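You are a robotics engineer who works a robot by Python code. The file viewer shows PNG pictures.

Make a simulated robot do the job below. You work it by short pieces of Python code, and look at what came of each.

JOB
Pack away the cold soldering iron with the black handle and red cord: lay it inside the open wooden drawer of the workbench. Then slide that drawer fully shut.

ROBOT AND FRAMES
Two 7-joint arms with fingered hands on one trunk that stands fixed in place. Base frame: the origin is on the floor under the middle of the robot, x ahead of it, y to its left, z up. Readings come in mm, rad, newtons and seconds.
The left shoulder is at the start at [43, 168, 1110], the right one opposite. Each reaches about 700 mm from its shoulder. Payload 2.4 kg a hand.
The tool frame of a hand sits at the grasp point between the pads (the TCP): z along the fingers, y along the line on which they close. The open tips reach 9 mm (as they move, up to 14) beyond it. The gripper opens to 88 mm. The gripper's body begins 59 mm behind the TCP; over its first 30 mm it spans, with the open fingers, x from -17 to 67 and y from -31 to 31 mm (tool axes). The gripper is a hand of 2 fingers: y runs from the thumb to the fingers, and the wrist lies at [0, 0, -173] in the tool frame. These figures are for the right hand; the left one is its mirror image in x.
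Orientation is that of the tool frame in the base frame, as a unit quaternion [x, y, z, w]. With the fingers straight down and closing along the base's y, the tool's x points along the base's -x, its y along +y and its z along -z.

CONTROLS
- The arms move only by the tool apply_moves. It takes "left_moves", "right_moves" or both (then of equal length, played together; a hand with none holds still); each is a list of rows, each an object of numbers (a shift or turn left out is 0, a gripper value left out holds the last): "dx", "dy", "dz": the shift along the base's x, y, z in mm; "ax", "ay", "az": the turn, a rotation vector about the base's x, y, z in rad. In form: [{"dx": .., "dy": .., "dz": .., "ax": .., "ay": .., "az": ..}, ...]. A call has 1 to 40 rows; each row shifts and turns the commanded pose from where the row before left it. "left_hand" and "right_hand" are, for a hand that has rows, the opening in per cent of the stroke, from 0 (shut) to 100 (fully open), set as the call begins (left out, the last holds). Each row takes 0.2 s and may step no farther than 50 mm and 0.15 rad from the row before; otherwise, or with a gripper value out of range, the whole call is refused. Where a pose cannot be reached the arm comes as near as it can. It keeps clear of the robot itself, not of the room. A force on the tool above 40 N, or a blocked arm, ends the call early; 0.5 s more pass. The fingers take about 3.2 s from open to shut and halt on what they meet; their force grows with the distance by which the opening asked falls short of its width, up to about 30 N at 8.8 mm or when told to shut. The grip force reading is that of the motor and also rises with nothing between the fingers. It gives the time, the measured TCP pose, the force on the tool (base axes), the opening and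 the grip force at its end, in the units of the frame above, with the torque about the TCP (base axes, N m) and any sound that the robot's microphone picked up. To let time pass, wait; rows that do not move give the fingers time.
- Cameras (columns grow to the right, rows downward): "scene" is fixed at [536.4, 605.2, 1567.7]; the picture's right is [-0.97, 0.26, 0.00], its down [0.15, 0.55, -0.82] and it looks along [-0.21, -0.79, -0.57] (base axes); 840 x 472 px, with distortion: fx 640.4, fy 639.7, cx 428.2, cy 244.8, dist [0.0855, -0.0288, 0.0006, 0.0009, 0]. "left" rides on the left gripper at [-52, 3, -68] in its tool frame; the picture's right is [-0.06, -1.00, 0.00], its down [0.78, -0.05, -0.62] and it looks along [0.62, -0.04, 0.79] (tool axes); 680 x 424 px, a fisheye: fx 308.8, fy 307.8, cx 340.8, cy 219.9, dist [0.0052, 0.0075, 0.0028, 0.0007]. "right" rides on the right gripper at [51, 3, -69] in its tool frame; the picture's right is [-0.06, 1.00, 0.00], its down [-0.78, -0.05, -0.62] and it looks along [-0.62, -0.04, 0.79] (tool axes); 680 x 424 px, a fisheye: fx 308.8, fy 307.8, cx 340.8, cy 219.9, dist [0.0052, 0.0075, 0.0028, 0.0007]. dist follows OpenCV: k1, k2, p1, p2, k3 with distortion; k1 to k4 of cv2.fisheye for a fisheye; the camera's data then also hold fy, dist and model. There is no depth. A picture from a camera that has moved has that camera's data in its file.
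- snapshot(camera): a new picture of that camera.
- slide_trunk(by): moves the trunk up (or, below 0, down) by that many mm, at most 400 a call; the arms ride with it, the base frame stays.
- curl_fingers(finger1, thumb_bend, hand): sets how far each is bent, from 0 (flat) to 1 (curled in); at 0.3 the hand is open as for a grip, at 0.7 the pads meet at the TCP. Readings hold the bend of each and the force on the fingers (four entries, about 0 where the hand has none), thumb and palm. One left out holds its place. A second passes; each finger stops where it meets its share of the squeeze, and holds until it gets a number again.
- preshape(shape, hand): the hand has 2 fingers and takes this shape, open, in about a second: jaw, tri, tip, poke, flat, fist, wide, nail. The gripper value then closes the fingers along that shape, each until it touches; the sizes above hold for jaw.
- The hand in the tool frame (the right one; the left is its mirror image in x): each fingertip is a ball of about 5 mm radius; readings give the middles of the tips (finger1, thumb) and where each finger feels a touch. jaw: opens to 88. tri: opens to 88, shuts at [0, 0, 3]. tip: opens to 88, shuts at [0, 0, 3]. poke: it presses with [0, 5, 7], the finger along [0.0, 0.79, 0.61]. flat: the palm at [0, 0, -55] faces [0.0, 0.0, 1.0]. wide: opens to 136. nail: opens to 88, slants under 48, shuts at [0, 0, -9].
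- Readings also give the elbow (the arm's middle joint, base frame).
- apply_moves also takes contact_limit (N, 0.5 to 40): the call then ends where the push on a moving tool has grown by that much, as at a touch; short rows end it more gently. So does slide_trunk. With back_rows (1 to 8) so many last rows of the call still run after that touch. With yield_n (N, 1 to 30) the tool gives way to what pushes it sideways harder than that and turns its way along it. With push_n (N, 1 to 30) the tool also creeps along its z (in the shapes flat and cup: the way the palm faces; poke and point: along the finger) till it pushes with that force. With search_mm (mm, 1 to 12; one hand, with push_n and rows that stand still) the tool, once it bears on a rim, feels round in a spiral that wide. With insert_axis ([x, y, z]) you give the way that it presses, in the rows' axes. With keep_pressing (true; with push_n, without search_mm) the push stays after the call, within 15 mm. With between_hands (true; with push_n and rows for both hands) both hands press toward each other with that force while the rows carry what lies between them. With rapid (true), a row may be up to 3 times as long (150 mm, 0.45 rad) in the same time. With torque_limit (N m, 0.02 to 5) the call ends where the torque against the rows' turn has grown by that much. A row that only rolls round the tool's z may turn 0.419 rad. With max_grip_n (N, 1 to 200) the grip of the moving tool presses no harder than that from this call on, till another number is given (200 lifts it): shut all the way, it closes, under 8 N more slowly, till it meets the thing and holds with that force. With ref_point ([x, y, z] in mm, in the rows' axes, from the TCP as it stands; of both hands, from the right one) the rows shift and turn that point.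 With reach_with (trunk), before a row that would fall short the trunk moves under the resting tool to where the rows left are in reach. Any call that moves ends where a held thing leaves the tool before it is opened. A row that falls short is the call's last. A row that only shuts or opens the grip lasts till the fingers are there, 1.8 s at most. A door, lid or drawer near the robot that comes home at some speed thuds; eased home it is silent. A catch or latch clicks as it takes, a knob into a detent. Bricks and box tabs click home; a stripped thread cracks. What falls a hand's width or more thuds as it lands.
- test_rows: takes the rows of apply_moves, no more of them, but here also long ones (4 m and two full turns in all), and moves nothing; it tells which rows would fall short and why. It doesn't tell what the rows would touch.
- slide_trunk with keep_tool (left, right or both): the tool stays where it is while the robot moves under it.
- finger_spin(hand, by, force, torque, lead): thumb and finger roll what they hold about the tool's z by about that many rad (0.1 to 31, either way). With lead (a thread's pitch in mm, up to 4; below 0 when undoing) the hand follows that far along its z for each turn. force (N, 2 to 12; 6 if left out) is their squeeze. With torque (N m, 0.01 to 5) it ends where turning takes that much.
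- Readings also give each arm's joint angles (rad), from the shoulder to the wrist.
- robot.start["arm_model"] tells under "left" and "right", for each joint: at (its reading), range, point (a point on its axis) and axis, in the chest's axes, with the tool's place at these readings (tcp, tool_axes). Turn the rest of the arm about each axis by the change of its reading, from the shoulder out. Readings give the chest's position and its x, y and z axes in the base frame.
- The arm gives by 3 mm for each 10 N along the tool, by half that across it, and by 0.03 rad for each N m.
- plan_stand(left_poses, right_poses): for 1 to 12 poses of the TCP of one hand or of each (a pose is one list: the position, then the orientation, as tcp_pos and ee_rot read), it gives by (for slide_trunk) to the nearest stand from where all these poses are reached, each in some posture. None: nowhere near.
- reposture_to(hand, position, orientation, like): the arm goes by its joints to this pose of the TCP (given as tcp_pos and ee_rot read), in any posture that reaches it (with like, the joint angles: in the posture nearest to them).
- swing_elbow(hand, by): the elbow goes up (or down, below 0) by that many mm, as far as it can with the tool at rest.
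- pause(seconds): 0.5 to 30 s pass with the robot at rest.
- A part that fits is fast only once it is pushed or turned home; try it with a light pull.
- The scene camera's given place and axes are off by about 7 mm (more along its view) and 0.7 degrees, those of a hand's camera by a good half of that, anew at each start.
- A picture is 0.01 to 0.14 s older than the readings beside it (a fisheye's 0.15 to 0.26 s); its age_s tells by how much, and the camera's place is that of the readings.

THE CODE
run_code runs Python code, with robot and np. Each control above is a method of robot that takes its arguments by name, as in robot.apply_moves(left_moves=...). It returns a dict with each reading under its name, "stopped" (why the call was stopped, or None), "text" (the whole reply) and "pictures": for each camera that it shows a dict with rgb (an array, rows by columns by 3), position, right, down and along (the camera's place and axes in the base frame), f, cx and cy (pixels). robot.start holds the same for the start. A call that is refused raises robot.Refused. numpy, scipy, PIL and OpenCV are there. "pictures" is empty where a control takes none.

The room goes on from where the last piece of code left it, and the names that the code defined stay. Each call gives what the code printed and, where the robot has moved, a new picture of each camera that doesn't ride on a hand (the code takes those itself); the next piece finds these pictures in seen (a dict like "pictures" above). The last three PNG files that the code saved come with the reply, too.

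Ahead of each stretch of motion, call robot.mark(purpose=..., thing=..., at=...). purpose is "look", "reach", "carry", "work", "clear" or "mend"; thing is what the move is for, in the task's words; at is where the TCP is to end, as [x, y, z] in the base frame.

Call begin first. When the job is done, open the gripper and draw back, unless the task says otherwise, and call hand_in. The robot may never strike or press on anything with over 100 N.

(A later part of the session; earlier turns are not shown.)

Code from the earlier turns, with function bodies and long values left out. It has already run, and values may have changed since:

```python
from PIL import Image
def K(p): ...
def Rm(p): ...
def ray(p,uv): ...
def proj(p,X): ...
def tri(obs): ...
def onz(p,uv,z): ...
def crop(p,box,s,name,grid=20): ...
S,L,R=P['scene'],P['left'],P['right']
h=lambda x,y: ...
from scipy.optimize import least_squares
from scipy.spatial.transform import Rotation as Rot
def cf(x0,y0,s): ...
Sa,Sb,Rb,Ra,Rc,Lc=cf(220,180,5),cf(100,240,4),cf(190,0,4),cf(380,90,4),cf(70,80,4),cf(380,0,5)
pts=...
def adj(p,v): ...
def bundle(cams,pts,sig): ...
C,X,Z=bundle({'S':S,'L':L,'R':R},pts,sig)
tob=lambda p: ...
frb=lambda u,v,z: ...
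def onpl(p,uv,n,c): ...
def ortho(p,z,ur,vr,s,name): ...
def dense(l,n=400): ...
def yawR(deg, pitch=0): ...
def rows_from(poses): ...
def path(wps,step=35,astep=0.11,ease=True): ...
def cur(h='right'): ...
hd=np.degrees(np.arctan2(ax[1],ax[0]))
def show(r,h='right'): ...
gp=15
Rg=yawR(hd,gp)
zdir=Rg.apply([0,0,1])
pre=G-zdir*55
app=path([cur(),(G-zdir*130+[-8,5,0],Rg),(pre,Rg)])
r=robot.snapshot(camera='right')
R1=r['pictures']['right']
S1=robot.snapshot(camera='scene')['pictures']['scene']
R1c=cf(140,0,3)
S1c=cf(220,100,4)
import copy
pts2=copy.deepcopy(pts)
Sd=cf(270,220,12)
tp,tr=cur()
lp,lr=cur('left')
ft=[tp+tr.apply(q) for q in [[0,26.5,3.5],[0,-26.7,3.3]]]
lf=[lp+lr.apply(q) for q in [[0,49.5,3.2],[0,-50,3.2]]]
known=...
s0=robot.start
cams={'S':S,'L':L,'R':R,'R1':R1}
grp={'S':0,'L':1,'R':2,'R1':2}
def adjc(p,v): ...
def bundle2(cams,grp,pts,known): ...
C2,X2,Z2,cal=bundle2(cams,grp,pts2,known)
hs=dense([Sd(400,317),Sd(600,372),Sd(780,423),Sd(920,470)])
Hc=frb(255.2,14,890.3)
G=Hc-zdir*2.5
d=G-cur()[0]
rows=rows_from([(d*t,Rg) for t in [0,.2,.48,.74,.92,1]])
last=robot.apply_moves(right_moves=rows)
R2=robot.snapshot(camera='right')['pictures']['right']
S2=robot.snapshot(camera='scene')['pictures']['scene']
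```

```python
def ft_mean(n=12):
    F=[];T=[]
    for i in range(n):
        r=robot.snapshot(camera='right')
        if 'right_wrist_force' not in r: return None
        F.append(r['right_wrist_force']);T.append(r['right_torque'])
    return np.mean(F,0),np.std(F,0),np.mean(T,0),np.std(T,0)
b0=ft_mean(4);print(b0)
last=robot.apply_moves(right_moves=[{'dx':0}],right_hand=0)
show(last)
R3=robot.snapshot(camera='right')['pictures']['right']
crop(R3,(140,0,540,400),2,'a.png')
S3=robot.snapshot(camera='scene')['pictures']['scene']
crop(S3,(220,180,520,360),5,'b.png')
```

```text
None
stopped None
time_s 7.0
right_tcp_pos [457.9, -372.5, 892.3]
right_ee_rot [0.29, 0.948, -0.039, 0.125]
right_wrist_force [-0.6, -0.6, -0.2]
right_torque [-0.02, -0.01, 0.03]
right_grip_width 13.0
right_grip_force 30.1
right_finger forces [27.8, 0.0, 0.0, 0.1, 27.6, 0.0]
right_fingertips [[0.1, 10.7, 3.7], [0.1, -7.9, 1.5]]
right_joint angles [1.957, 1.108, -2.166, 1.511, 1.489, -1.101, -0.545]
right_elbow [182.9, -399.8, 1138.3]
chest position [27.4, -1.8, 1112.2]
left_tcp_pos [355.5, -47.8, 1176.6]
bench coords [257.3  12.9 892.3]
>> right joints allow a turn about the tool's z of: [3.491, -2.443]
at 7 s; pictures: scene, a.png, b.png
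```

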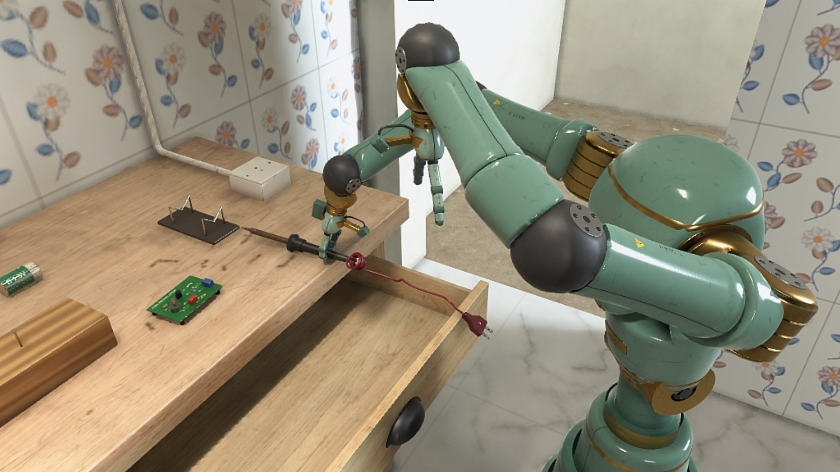

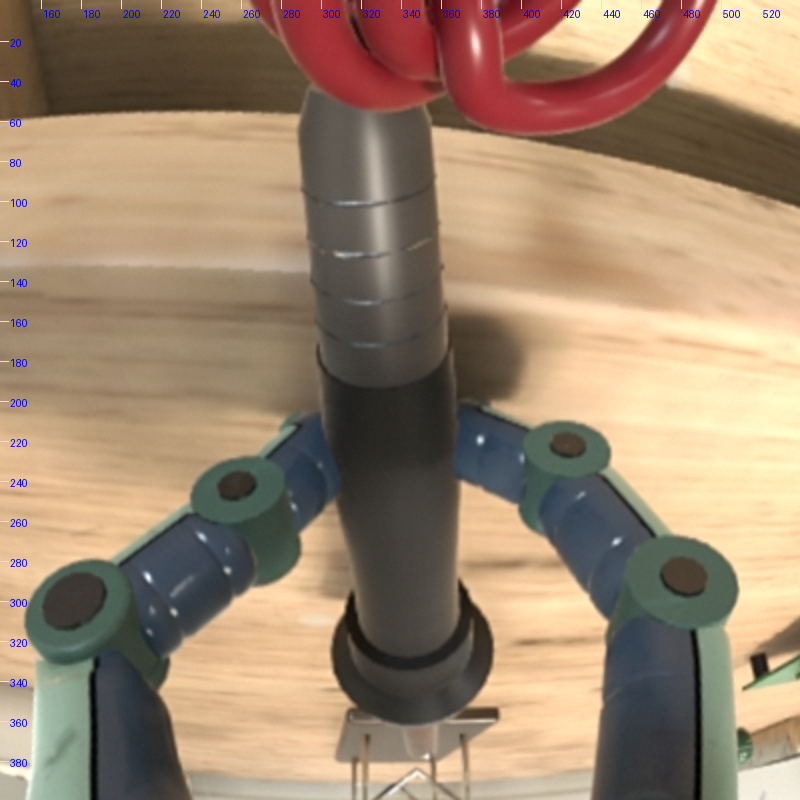

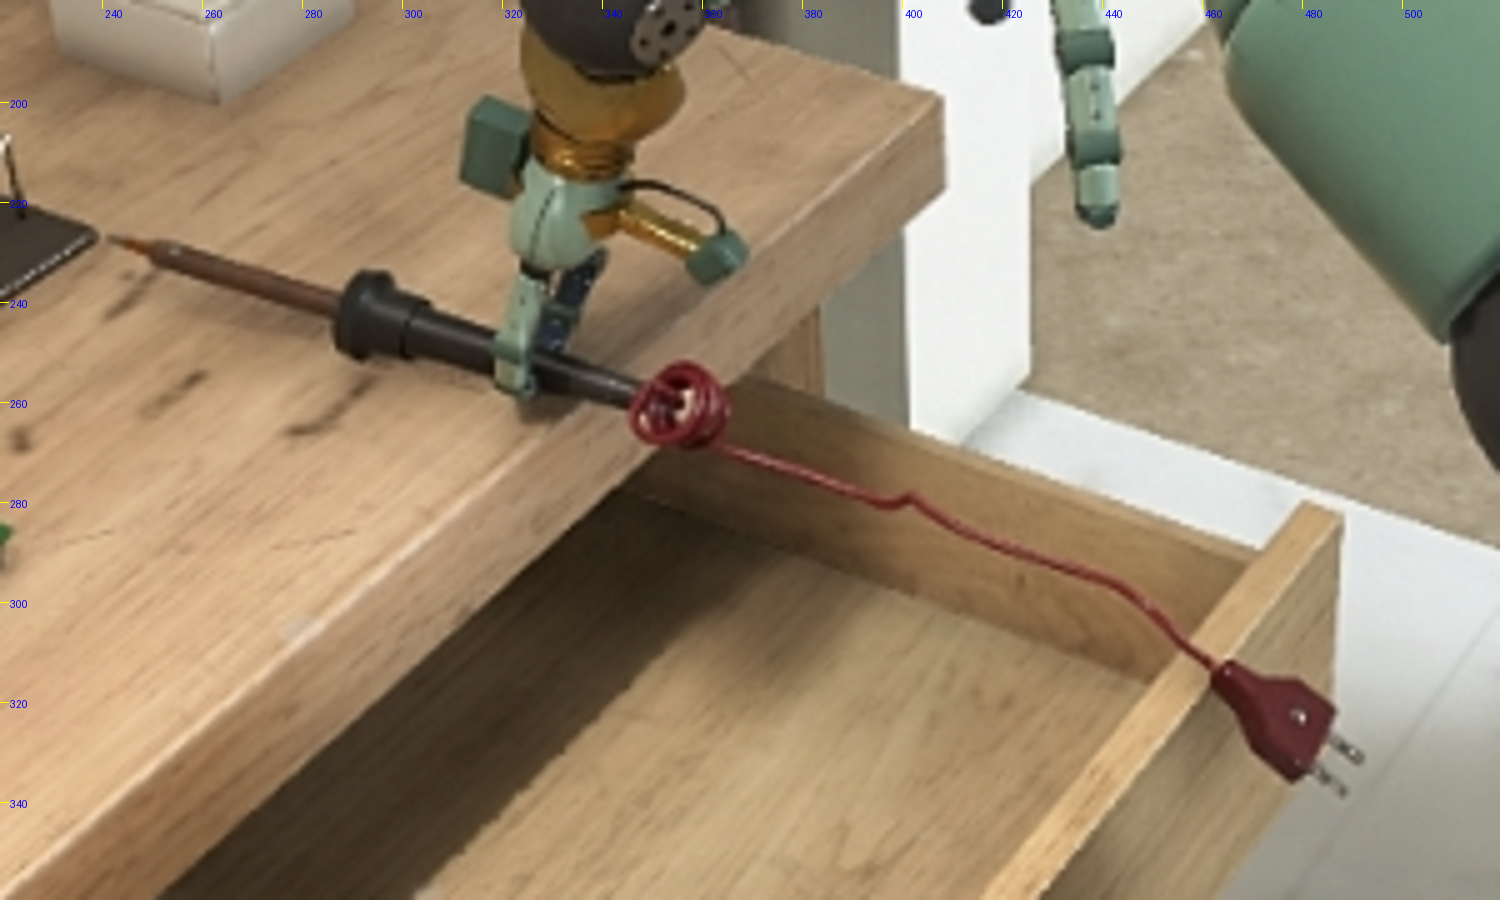

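```python
Tg=cur()
robot.mark(purpose='carry',thing='soldering iron',at=[float(x) for x in frb(495,-120,745)])
last=robot.apply_moves(right_moves=[{'dz':z} for z in [4,8,12,12,9]])
show(last)
R4=robot.snapshot(camera='right')['pictures']['right']
crop(R4,(140,0,540,400),2,'a.png')
S4=robot.snapshot(camera='scene')['pictures']['scene']
crop(S4,(220,180,520,360),5,'b.png')
L4=robot.snapshot(camera='left')['pictures']['left']
crop(L4,(380,0,680,200),5,'c.png')
```

```text
stopped None
time_s 8.5
right_tcp_pos [456.8, -370.8, 940.3]
right_ee_rot [0.29, 0.948, -0.038, 0.125]
right_wrist_force [-0.3, 0.1, -0.8]
right_torque [0.03, 0.03, 0.0]
right_grip_width 13.1
right_grip_force 29.7
right_finger forces [27.5, 0.1, 0.0, 0.0, 27.2, 0.0]
right_fingertips [[0.1, 10.7, 3.7], [0.1, -7.9, 1.5]]
right_joint angles [2.049, 1.133, -2.112, 1.536, 1.515, -1.237, -0.578]
right_elbow [174.6, -403.4, 1150.0]
chest position [27.3, -1.9, 1112.2]
left_tcp_pos [355.5, -47.7, 1176.6]
bench coords [257.7  10.9 940.3]
>> right joints allow a turn about the tool's z of: [3.491, -2.269]
at 9 s; pictures: scene, a.png, b.png, c.png
```

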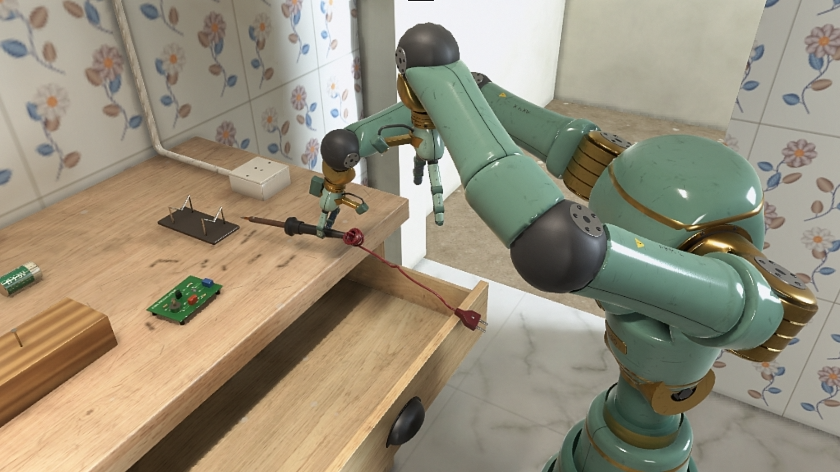

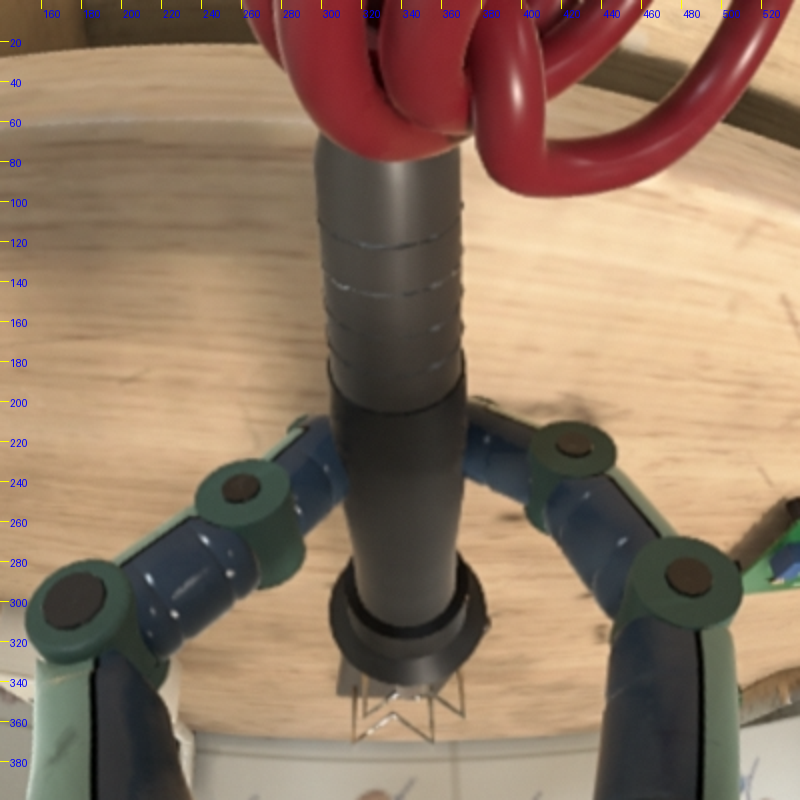

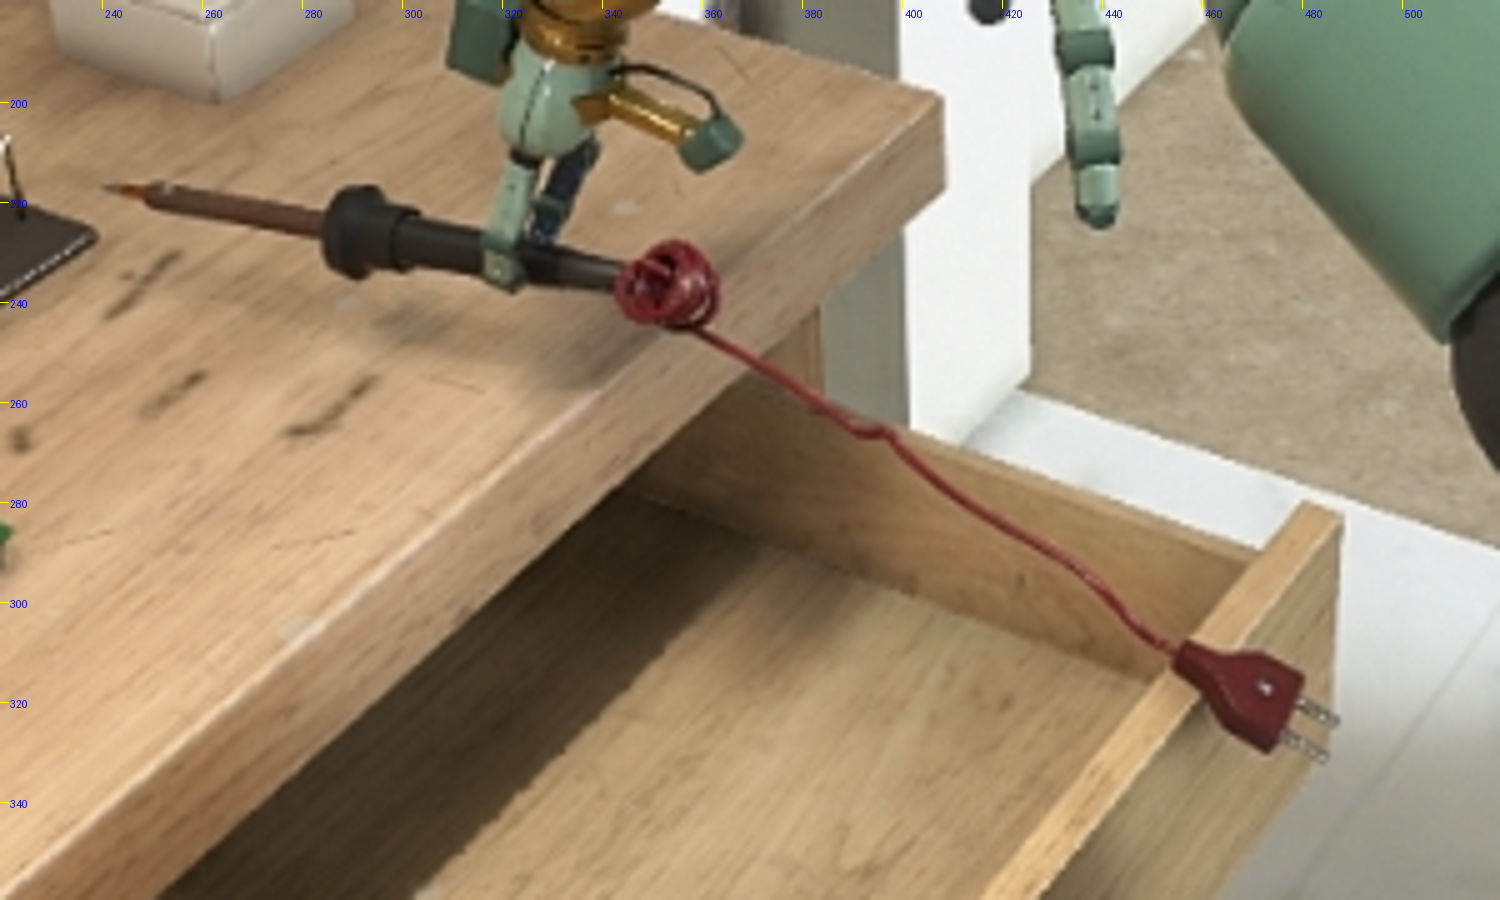

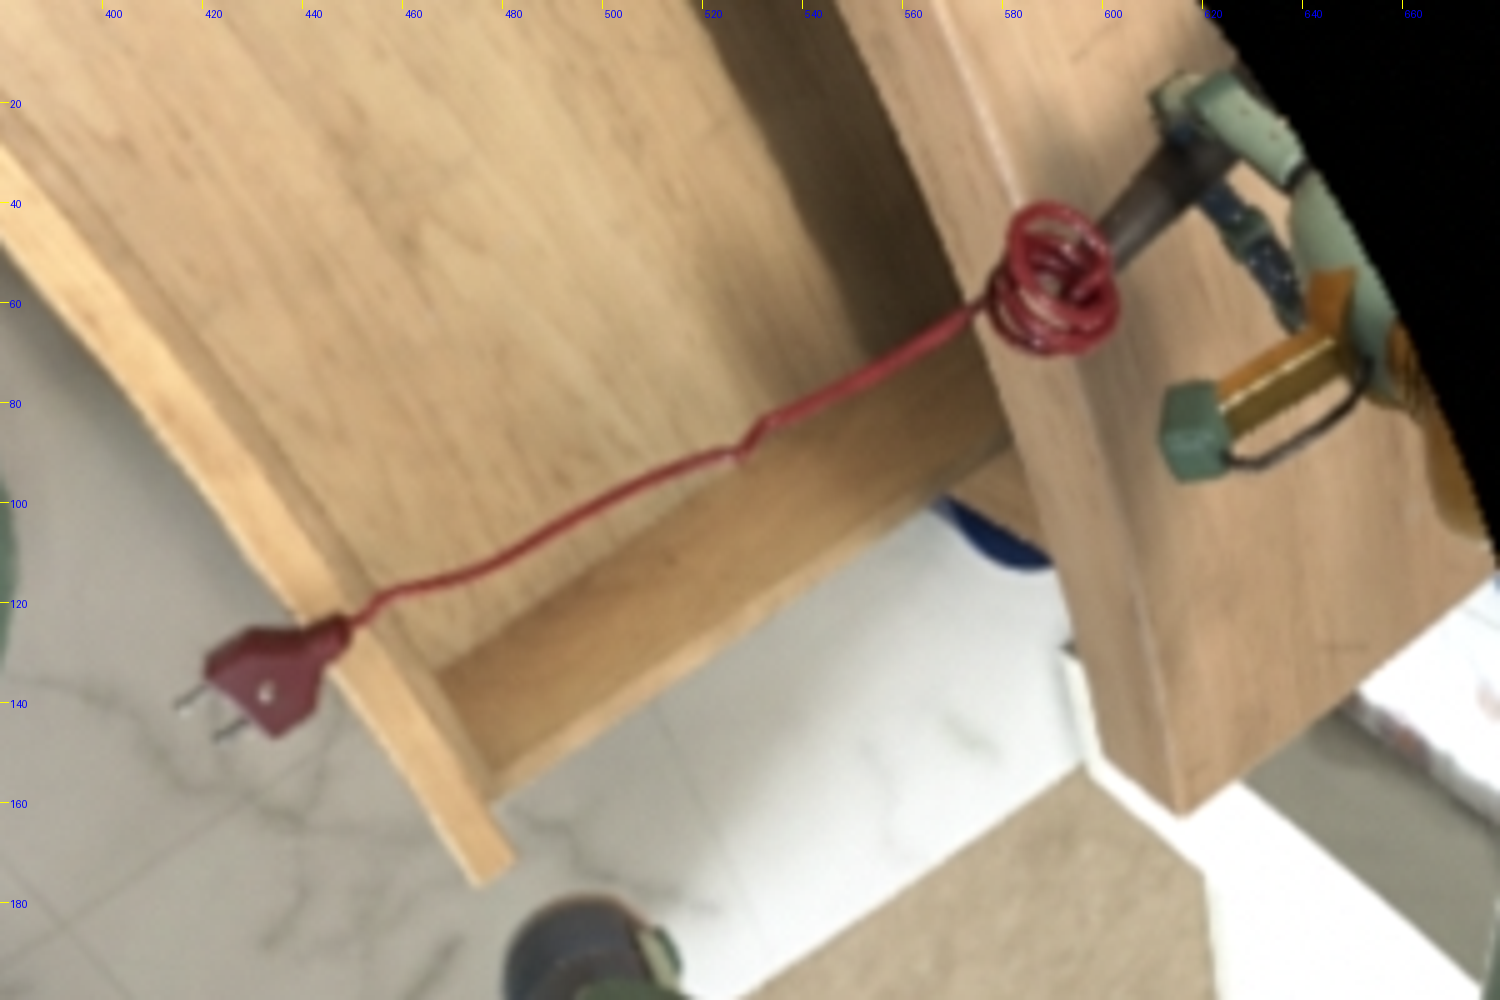

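```python
R5=robot.snapshot(camera='right')['pictures']['right']
last=robot.pause(seconds=1.5);show(last)
R6=robot.snapshot(camera='right')['pictures']['right']
Image.fromarray(np.hstack([p['rgb'][:400,260:440] for p in [R3,R4,R5,R6]])).resize((1440,800),Image.BICUBIC).save('a.png')
S6=robot.snapshot(camera='scene')['pictures']['scene']
crop(S6,(220,180,520,360),5,'b.png')
CS=C2['S'];CL=adjc(L4,cal[1])
for n,a,b in [('coil',(668,284),(1052,278)),('neck',(1176,652),(350,626)),('screw',(1266,687),(266,692)),('pin1',(1338,721),(214,739)),('pin2',(1327,757),(176,707)),('kink',(884,431),(762,422)),('cord0',(695,331),(985,302))]:
    x,e=tri([(CS,Sa(*a)),(CL,Lc(*b))]);print(n,tob(x).round(1),e)
```

```text
stopped None
time_s 10.1
right_tcp_pos [456.8, -370.9, 939.9]
right_ee_rot [0.29, 0.948, -0.038, 0.124]
right_wrist_force [-1.3, 0.6, -0.5]
right_torque [0.04, 0.05, -0.02]
right_grip_width 13.9
right_grip_force 29.9
right_finger forces [27.1, 0.0, 0.1, 0.0, 27.1, 0.0]
right_fingertips [[0.1, 10.7, 3.7], [0.3, -9.1, 0.7]]
right_joint angles [2.049, 1.133, -2.114, 1.536, 1.515, -1.237, -0.576]
right_elbow [174.6, -403.4, 1150.0]
chest position [27.4, -1.9, 1112.2]
left_tcp_pos [355.5, -47.8, 1176.6]
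bench coords [257.7  11.  939.9]
coil [264.6 -56.6 955. ] [0.3, 0.3]
neck [ 230.4 -239.6  839.6] [0.6, 0.6]
screw [ 224.5 -271.9  832.6] [0.9, 0.9]
pin1 [ 213.3 -294.8  817.9] [1.3, 1.3]
pin2 [ 228.7 -298.1  814.8] [1.1, 1.1]
kink [ 243.3 -124.7  902.7] [4.4, 4.4]
cord0 [253.7 -59.9 929.4] [0.8, 0.8]
at 10 s; pictures: scene, a.png, b.png
```

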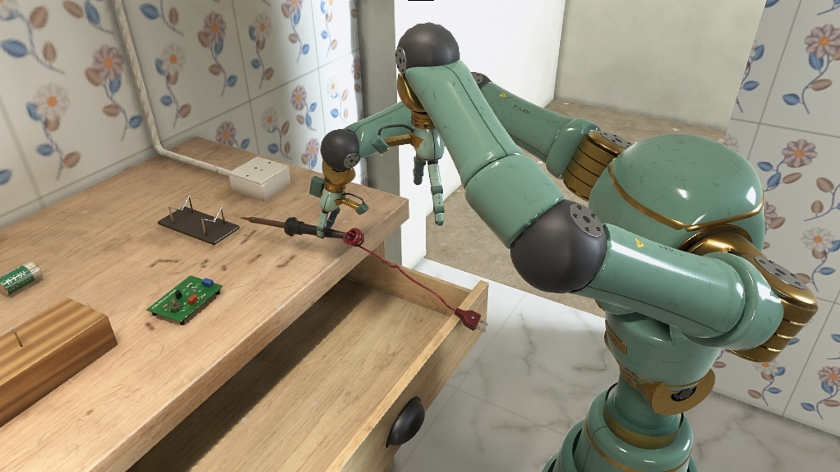

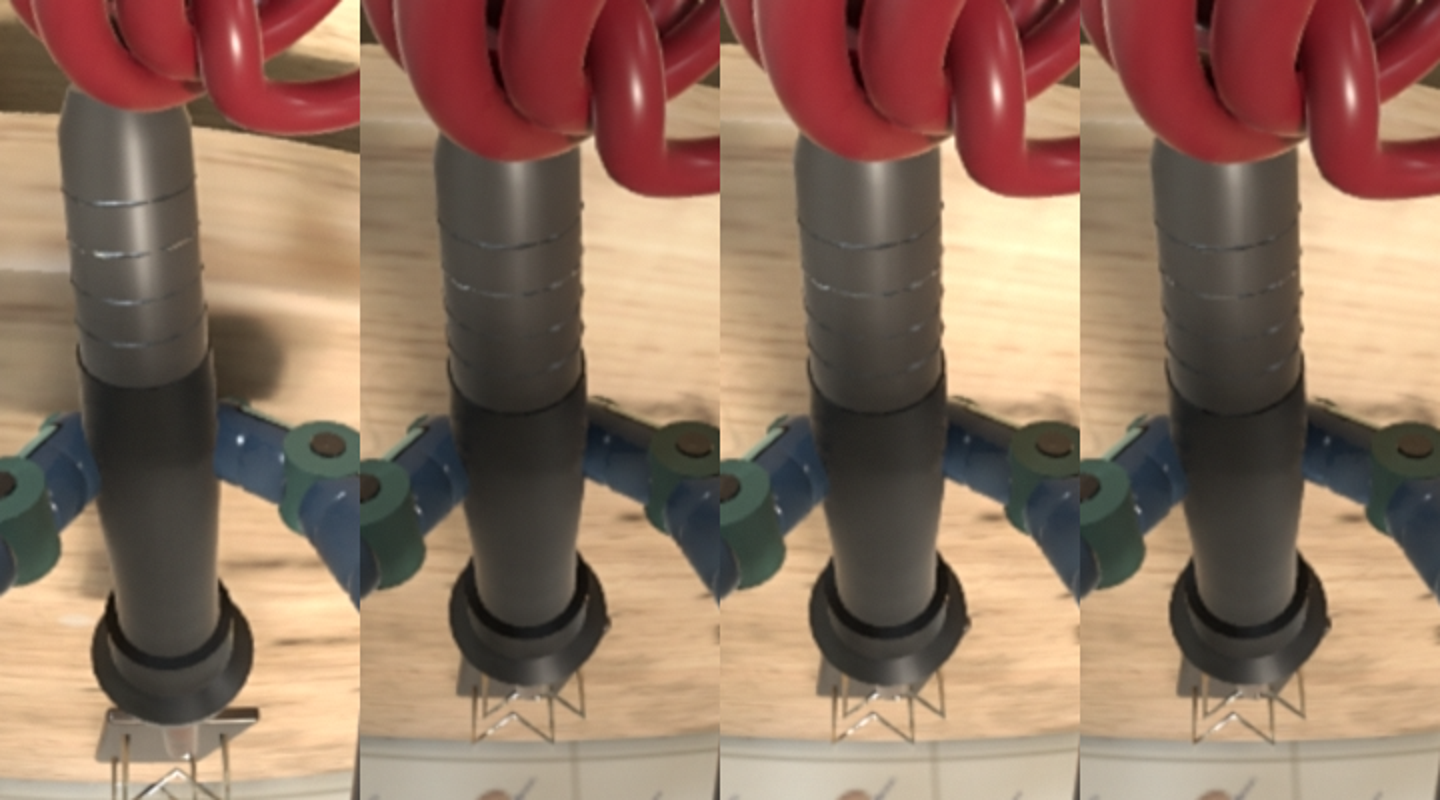

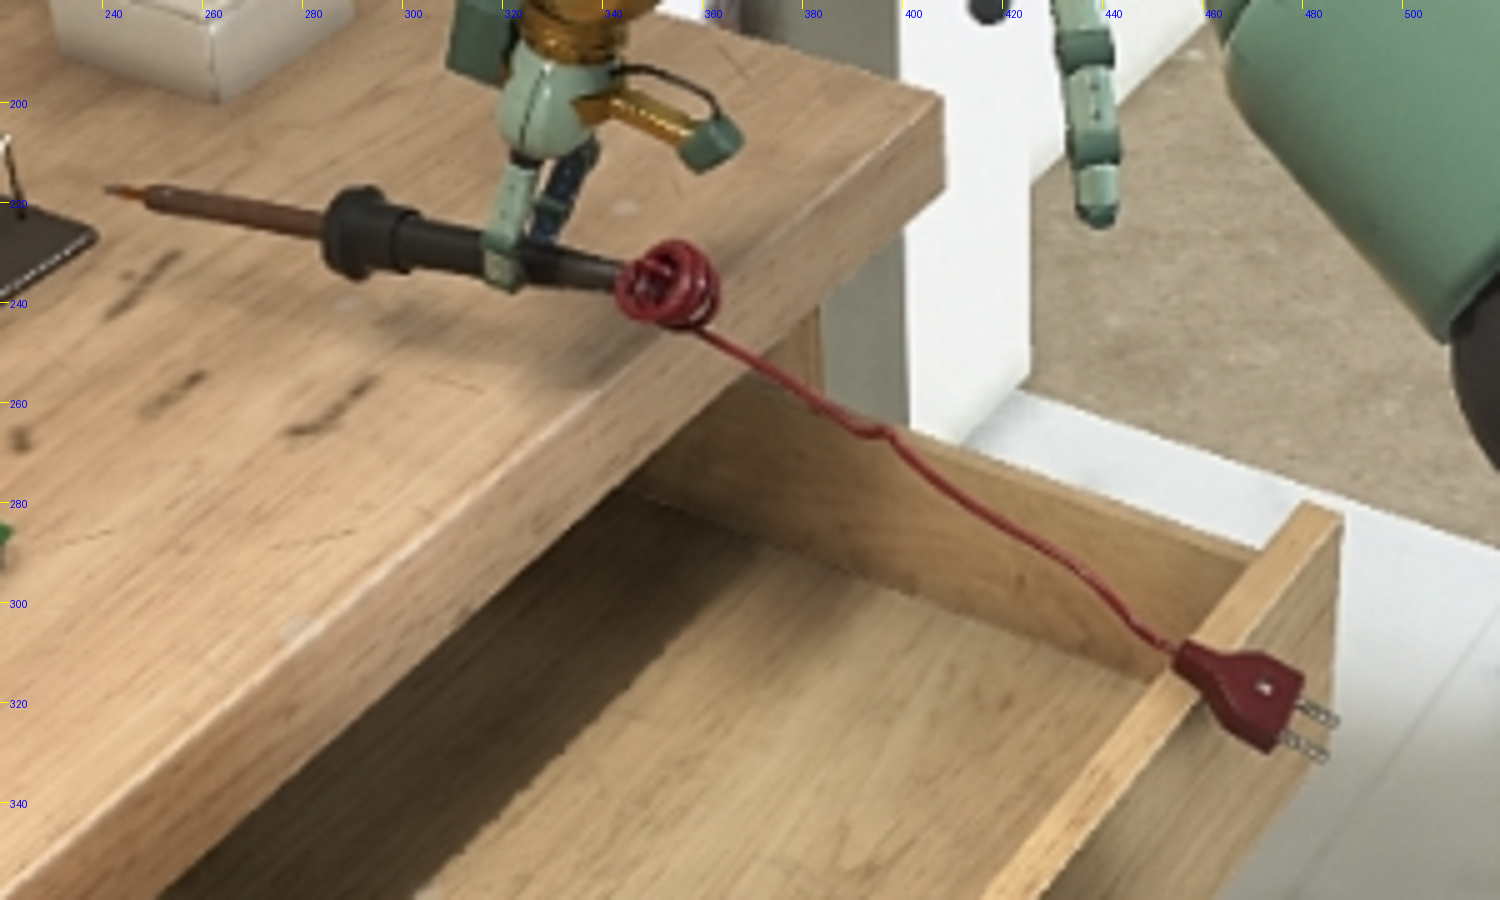

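```python
w=[cur(),(frb(300,-55,1005),yawR(-2,gp)),(frb(352,-118,1080),yawR(35,gp))]
pa=path(w,step=16,astep=0.075)
rows=rows_from(pa)
t=robot.test_rows(right_moves=rows+rows_from([pa[-1],(frb(340,-115,970),yawR(45,gp)),(frb(440,-115,870),yawR(45,gp)),(frb(515,-115,737),yawR(45,gp+3))]))
print(len(rows),t['text'])
if t['text'].startswith('every'):
    last=robot.apply_moves(right_moves=rows);show(last)
    def look(sb=(220,130,520,400),s=4):
        global Rn,Sn,Ln
        Rn=robot.snapshot(camera='right')['pictures']['right'];Sn=robot.snapshot(camera='scene')['pictures']['scene'];Ln=robot.snapshot(camera='left')['pictures']['left']
        crop(Rn,(0,0,680,424),2,'a.png');crop(Sn,sb,s,'b.png');crop(Ln,(380,0,680,200),5,'c.png')
    look()
```

```text
19 every row is in reach
right fingertips at the last pose, as now bent (base frame): [[542.0, -93.0, 733.0], [556.0, -107.0, 735.0]]
stopped None
time_s 14.2
right_tcp_pos [431.0, -214.9, 1080.2]
right_ee_rot [-0.3, 0.945, 0.041, 0.124]
right_wrist_force [0.0, -0.2, -0.5]
right_torque [-0.04, 0.02, -0.05]
right_grip_width 13.9
right_grip_force 29.9
right_finger forces [27.0, 0.0, 0.1, 0.1, 26.9, 0.0]
right_fingertips [[0.4, 10.0, 1.9], [0.1, -10.6, 2.0]]
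right_joint angles [2.276, 0.984, -1.887, 1.719, 1.902, -1.461, -1.477]
right_elbow [188.5, -377.8, 1201.7]
chest position [27.3, -1.0, 1112.0]
left_tcp_pos [355.5, -47.7, 1176.6]
bench coords [ 350.  -117.4 1080.2]
>> right joints allow a turn about the tool's z of: [4.538, -1.571]
at 16 s; pictures: scene, a.png, b.png, c.png
```

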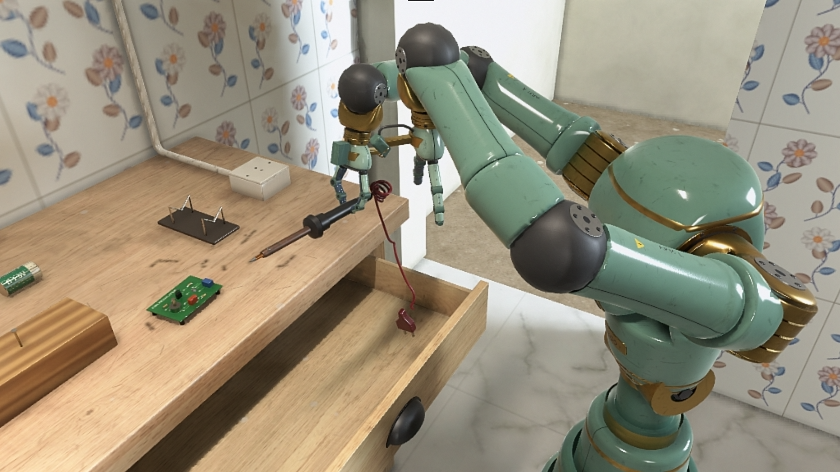

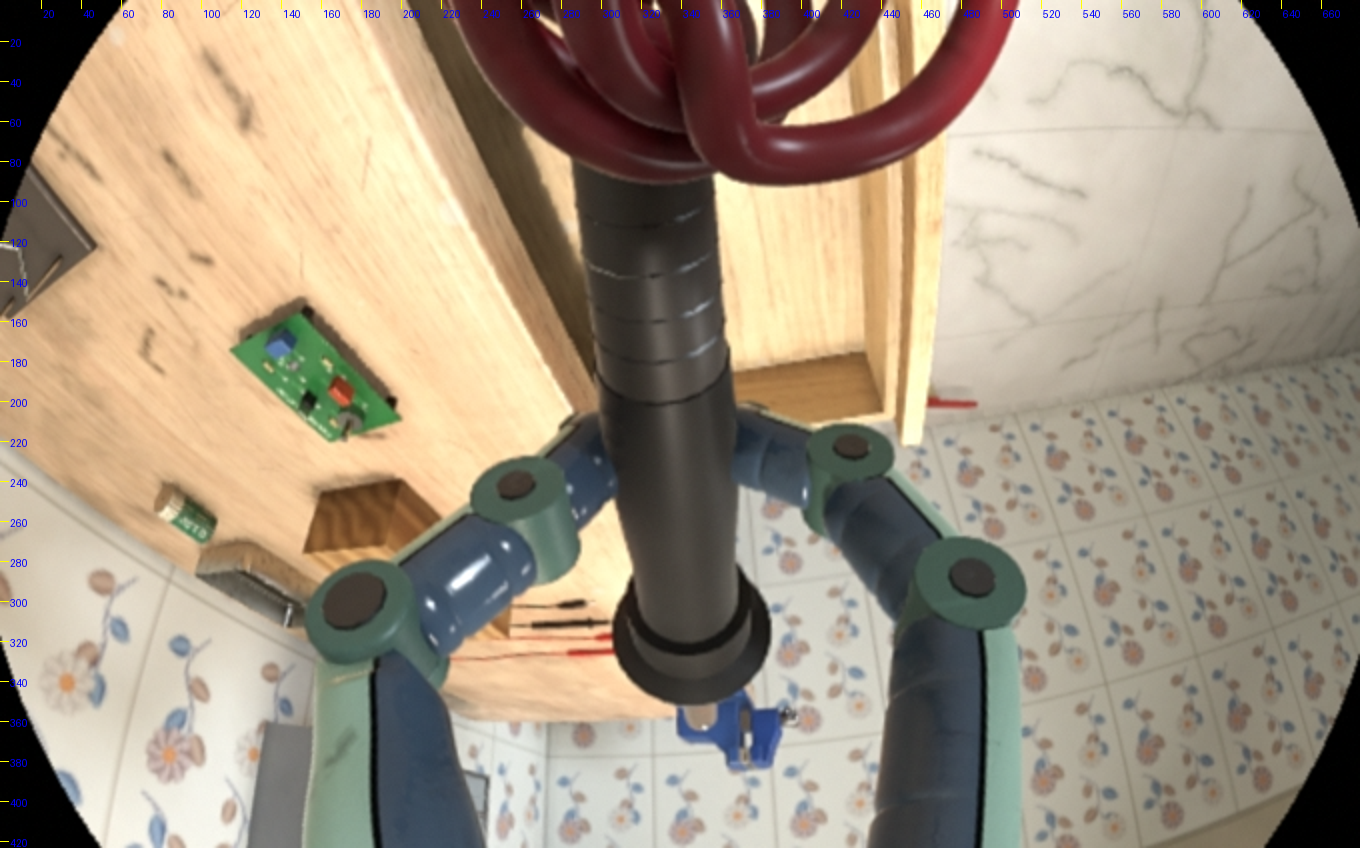

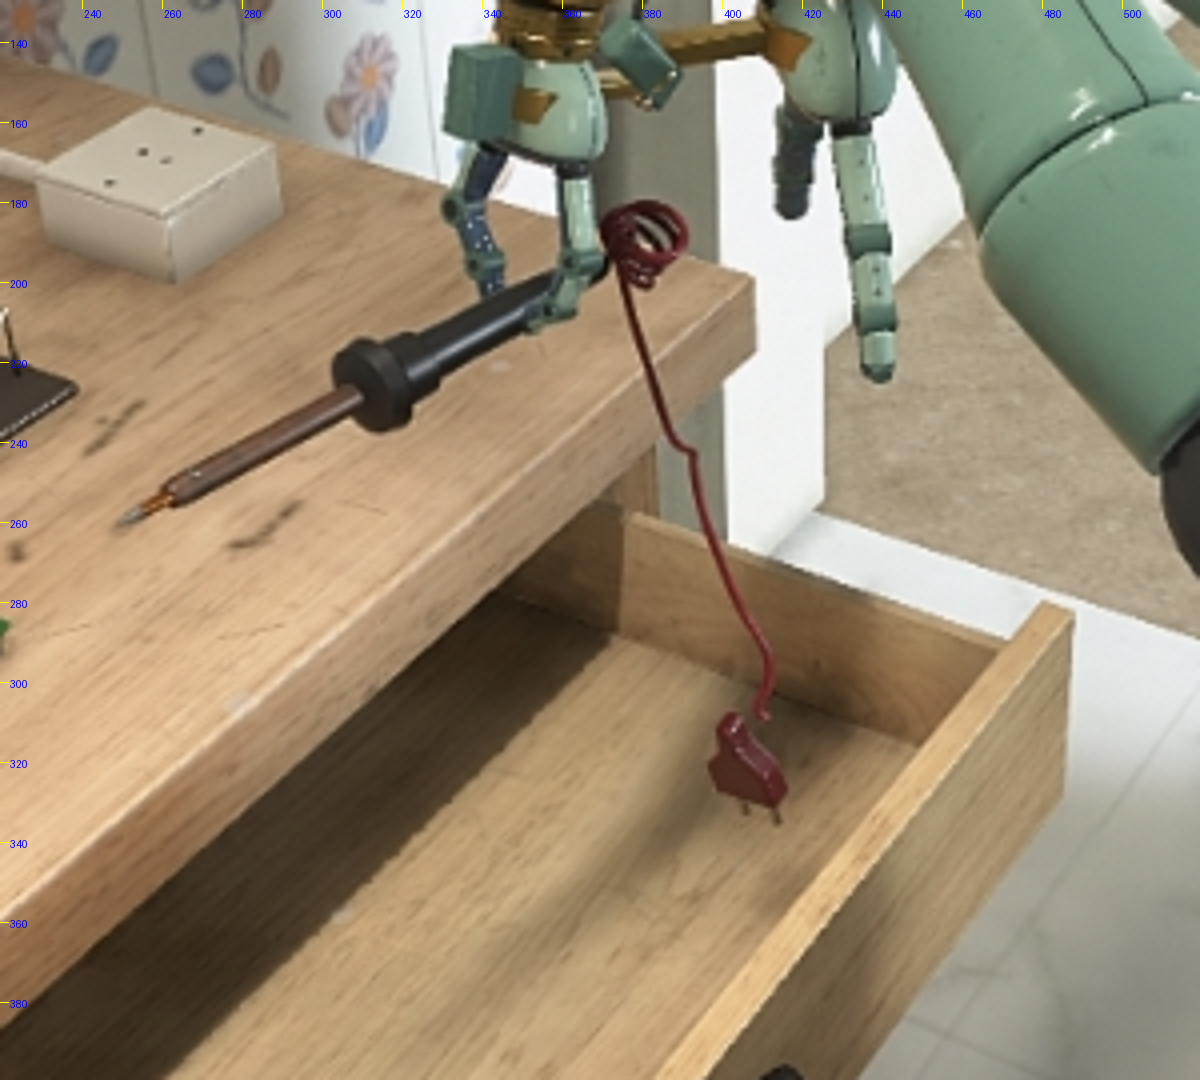

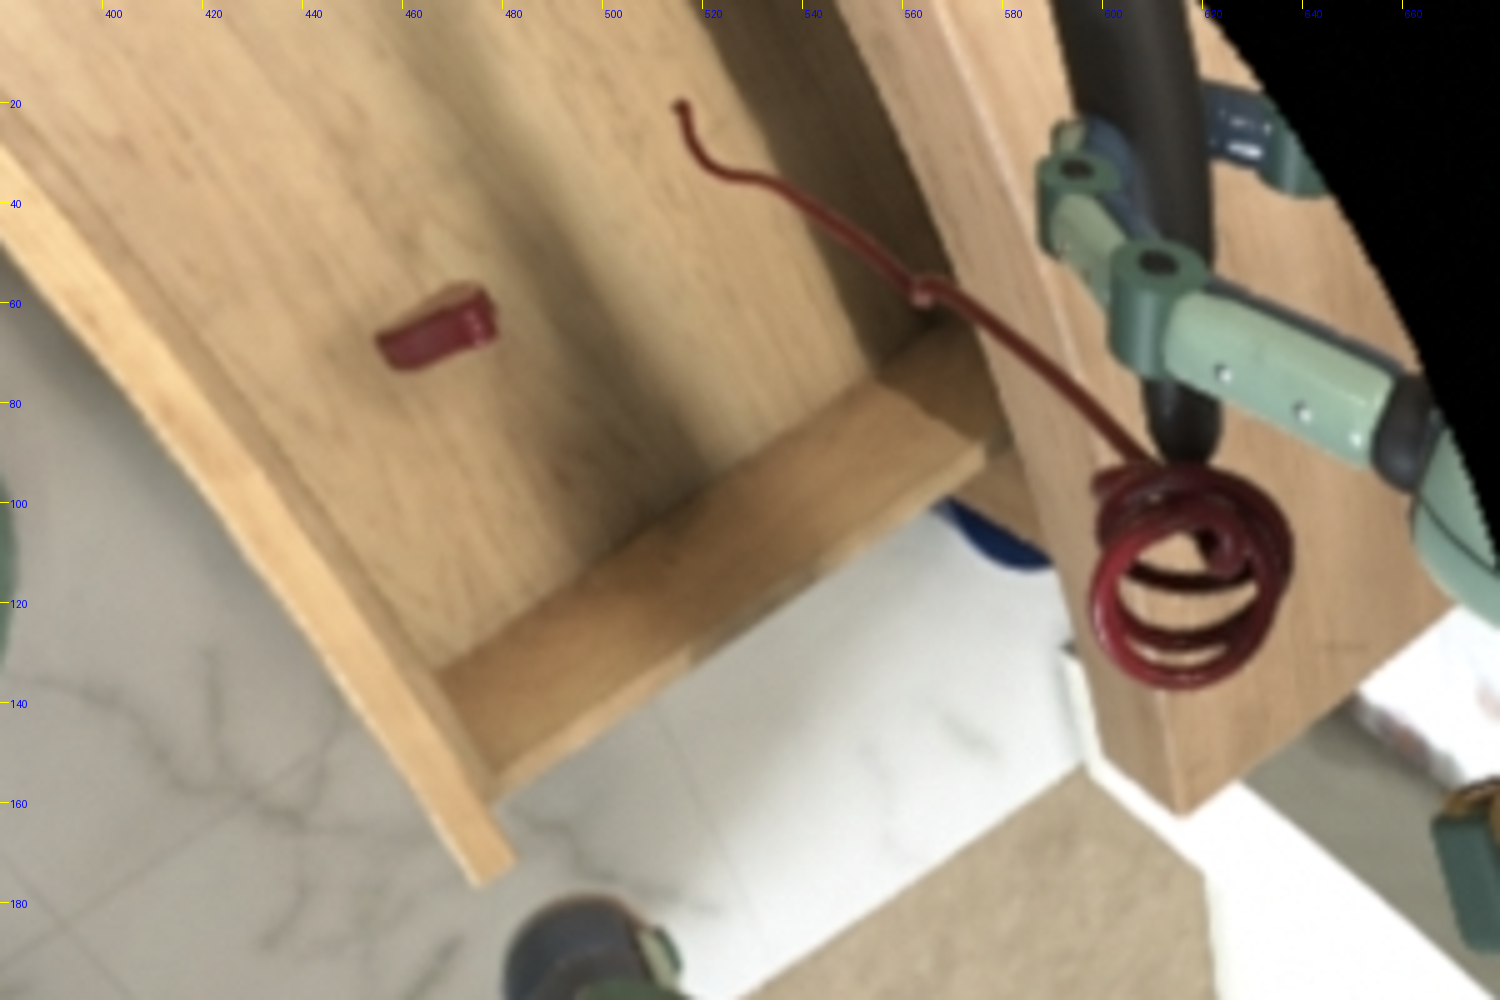

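```python
ims=[];ims2=[];ser=[]
for i in range(6):
    r=robot.snapshot(camera='scene');p=r['pictures']['scene'];ims.append(p['rgb'][170:370,340:470]);print(r.get('time_s'),p['age_s'],r['text'][:60])
    r=robot.snapshot(camera='left');q=r['pictures']['left'];ims2.append(q['rgb'][0:180,400:660]);ser.append((p,q))
Image.fromarray(np.hstack(ims)).resize((130*6*2,400),Image.BICUBIC).save('a.png')
Image.fromarray(np.vstack([np.hstack(ims2[:3]),np.hstack(ims2[3:])])).resize((260*3*2,720),Image.BICUBIC).save('b.png')
```

```text
None 0.083 taken
None 0.122 taken
None 0.078 taken
None 0.077 taken
None 0.056 taken
None 0.062 taken
at 25 s; pictures: a.png, b.png
```

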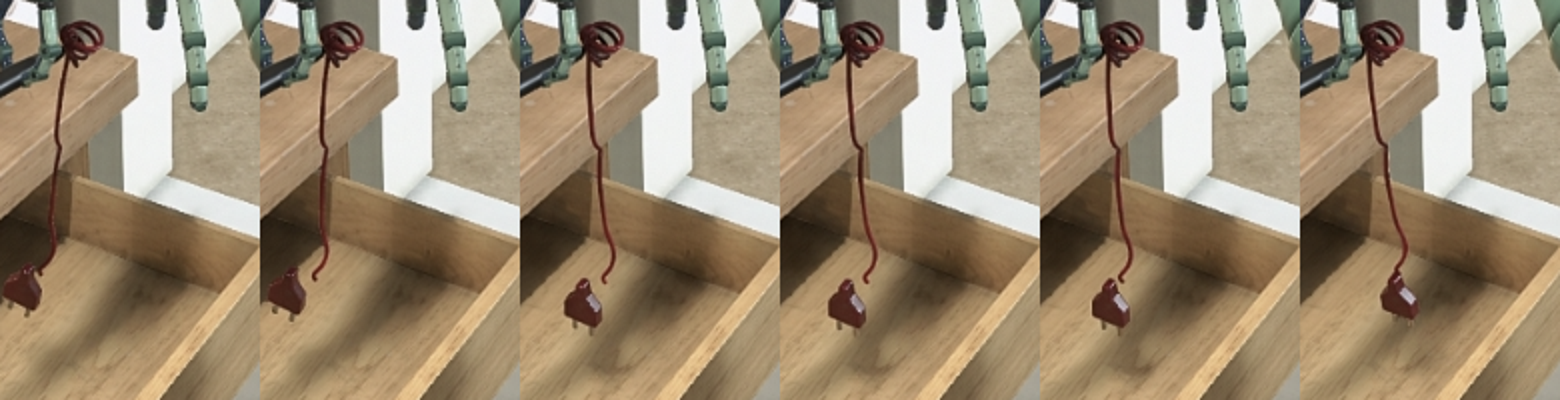

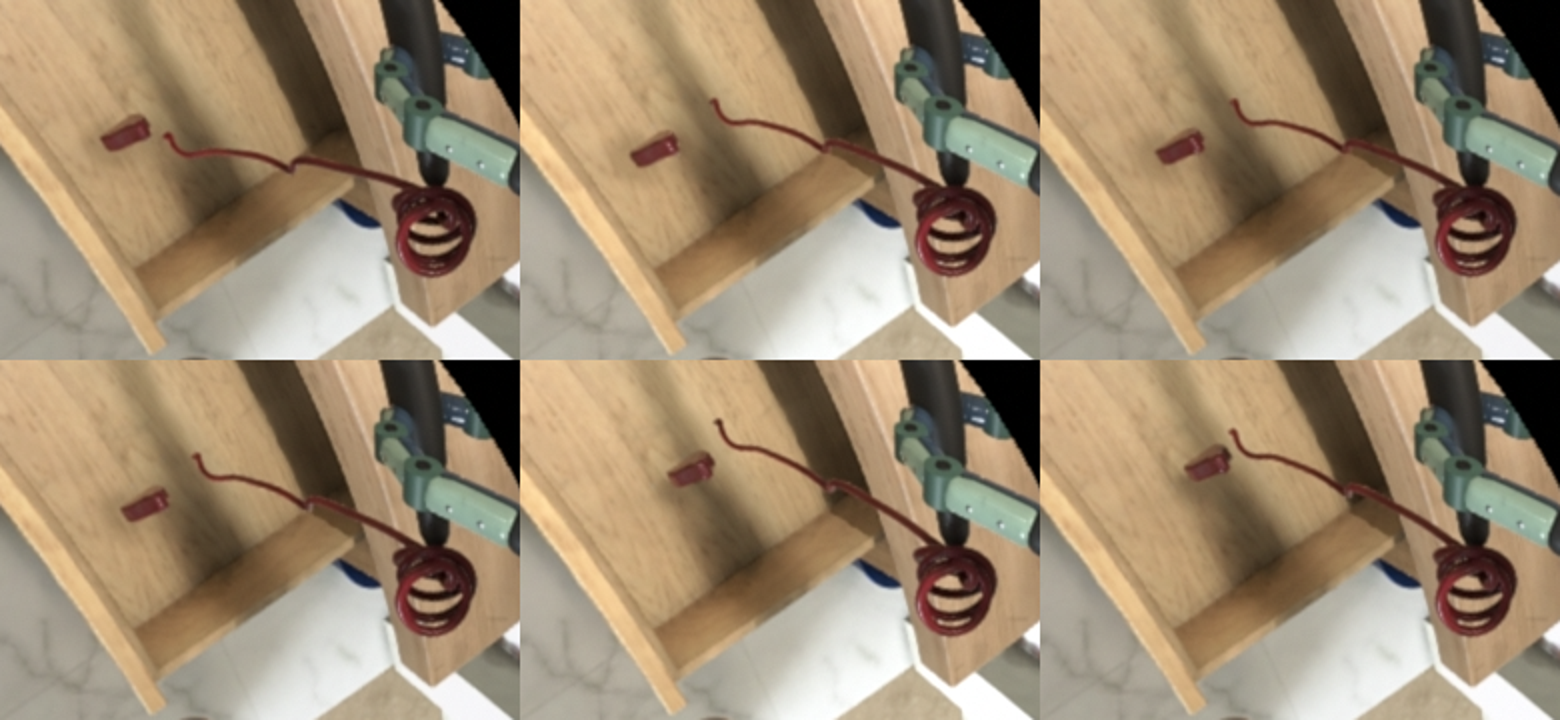

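```python
CR=adjc(Rn,cal[2])
print('floor corner',tob(onz(CR,h(866,352),720.4)),tob(onz(CR,h(735,369),720.4)),'top corner',tob(onz(CR,h(886,412),799)),'front corner',tob(onz(CR,h(921,444),825.4)),tob(onz(CR,h(903,445),825.4)),'floor front',tob(onz(CR,h(856,200),720.4)))
Se=cf(220,130,4)
tp,tr=cur()
for n,a,b in [('collar',Se(372,385),h(692,632)),('joint',Se(553,286),h(662,372))]:
    x,e=tri([(CS,a),(CR,b)]);print(n,tob(x).round(1),e,tr.inv().apply(x-tp).round(1));globals()['x_'+n]=x
o,d=ray(CS,Se(117,523));Ltip=np.linalg.norm(X2['tip']-X2['collar'])
b_=d@(o-x_collar);c_=(o-x_collar)@(o-x_collar)-Ltip**2
x_tip=o+d*(-b_-np.sqrt(b_*b_-c_));print('tip',tob(x_tip).round(1),tr.inv().apply(x_tip-tp).round(1))
x,e=tri([(CS,Se(645,238)),(CL,Lc(1192,572))]);print('coil',tob(x),e)
x,e=tri([(CS,Se(646,285)),(CL,Lc(1105,485))]);print('coil bottom',tob(x),e)
x,e=tri([(CS,Se(603,264)),(CL,Lc(1183,455))]);print('hend',tob(x),e)
```

```text
floor corner [ 722.53406809 -219.55547958  720.4       ] [715.74692884 -91.92858519 720.4       ] top corner [ 718.40378263 -220.30772291  799.        ] front corner [ 737.85839153 -247.1073686   825.4       ] [ 734.6898884  -230.27170311  825.4       ] floor front [ 550.11649696 -216.11335877  720.4       ]
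collar [ 418.8 -103.4 1079.5] [1.3, 1.3] [-67.6  -2.   18.9]
joint [ 332.4 -120.1 1080.7] [2.3, 2.3] [17.  -0.3 -5.1]
tip [ 529.3  -88.  1082.3] [-176.     1.8   45. ]
coil [ 296.90061786 -139.75961134 1088.4       ] [1.0, 1.0]
coil bottom [ 306.52391975 -143.56119792 1074.2       ] [2.9, 2.9]
hend [ 305.78793532 -127.01615858 1077.4       ] [0.0, 0.0]
at 25 s; pictures: none, as the robot has not moved
```

```python
robot.mark(purpose='carry',thing='soldering iron',at=[float(x) for x in frb(500,-112,738)])
w=[cur(),(frb(305,-112,1000),yawR(45,gp)),(frb(380,-112,955),yawR(45,gp)),(frb(450,-112,905),yawR(45,gp)),(frb(492,-112,840),yawR(45,gp)),(frb(500,-112,762),yawR(45,gp))]
pa=path(w,step=22,astep=0.075);rows=rows_from(pa)
t=robot.test_rows(right_moves=rows+[{'dz':-28}]);print(len(rows),t['text'])
if t['text'].startswith('every'):
    last=robot.apply_moves(right_moves=rows);show(last);look((120,230,520,472))
```

```text
22 every row is in reach
right fingertips at the last pose, as now bent (base frame): [[536.0, -104.0, 731.0], [550.0, -119.0, 731.0]]
stopped None
time_s 31.6
right_tcp_pos [542.9, -112.1, 759.3]
right_ee_rot [-0.376, 0.917, 0.049, 0.123]
right_wrist_force [-0.5, 0.4, -0.2]
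right_torque [-0.02, 0.03, 0.0]
right_grip_width 13.9
right_grip_force 30.2
right_finger forces [26.9, 0.0, 0.0, 0.1, 26.8, 0.0]
right_fingertips [[0.4, 10.0, 1.9], [0.1, -10.6, 2.0]]
right_joint angles [1.421, 0.333, -1.911, 0.841, 1.763, -0.848, -1.876]
right_elbow [296.1, -233.9, 1036.3]
chest position [27.2, 0.4, 1112.2]
left_tcp_pos [355.5, -47.4, 1176.6]
bench coords [ 501.8 -110.7  759.3]
>> right joints allow a turn about the tool's z of: [5.061, -1.047]
at 32 s; pictures: scene, a.png, b.png, c.png
```

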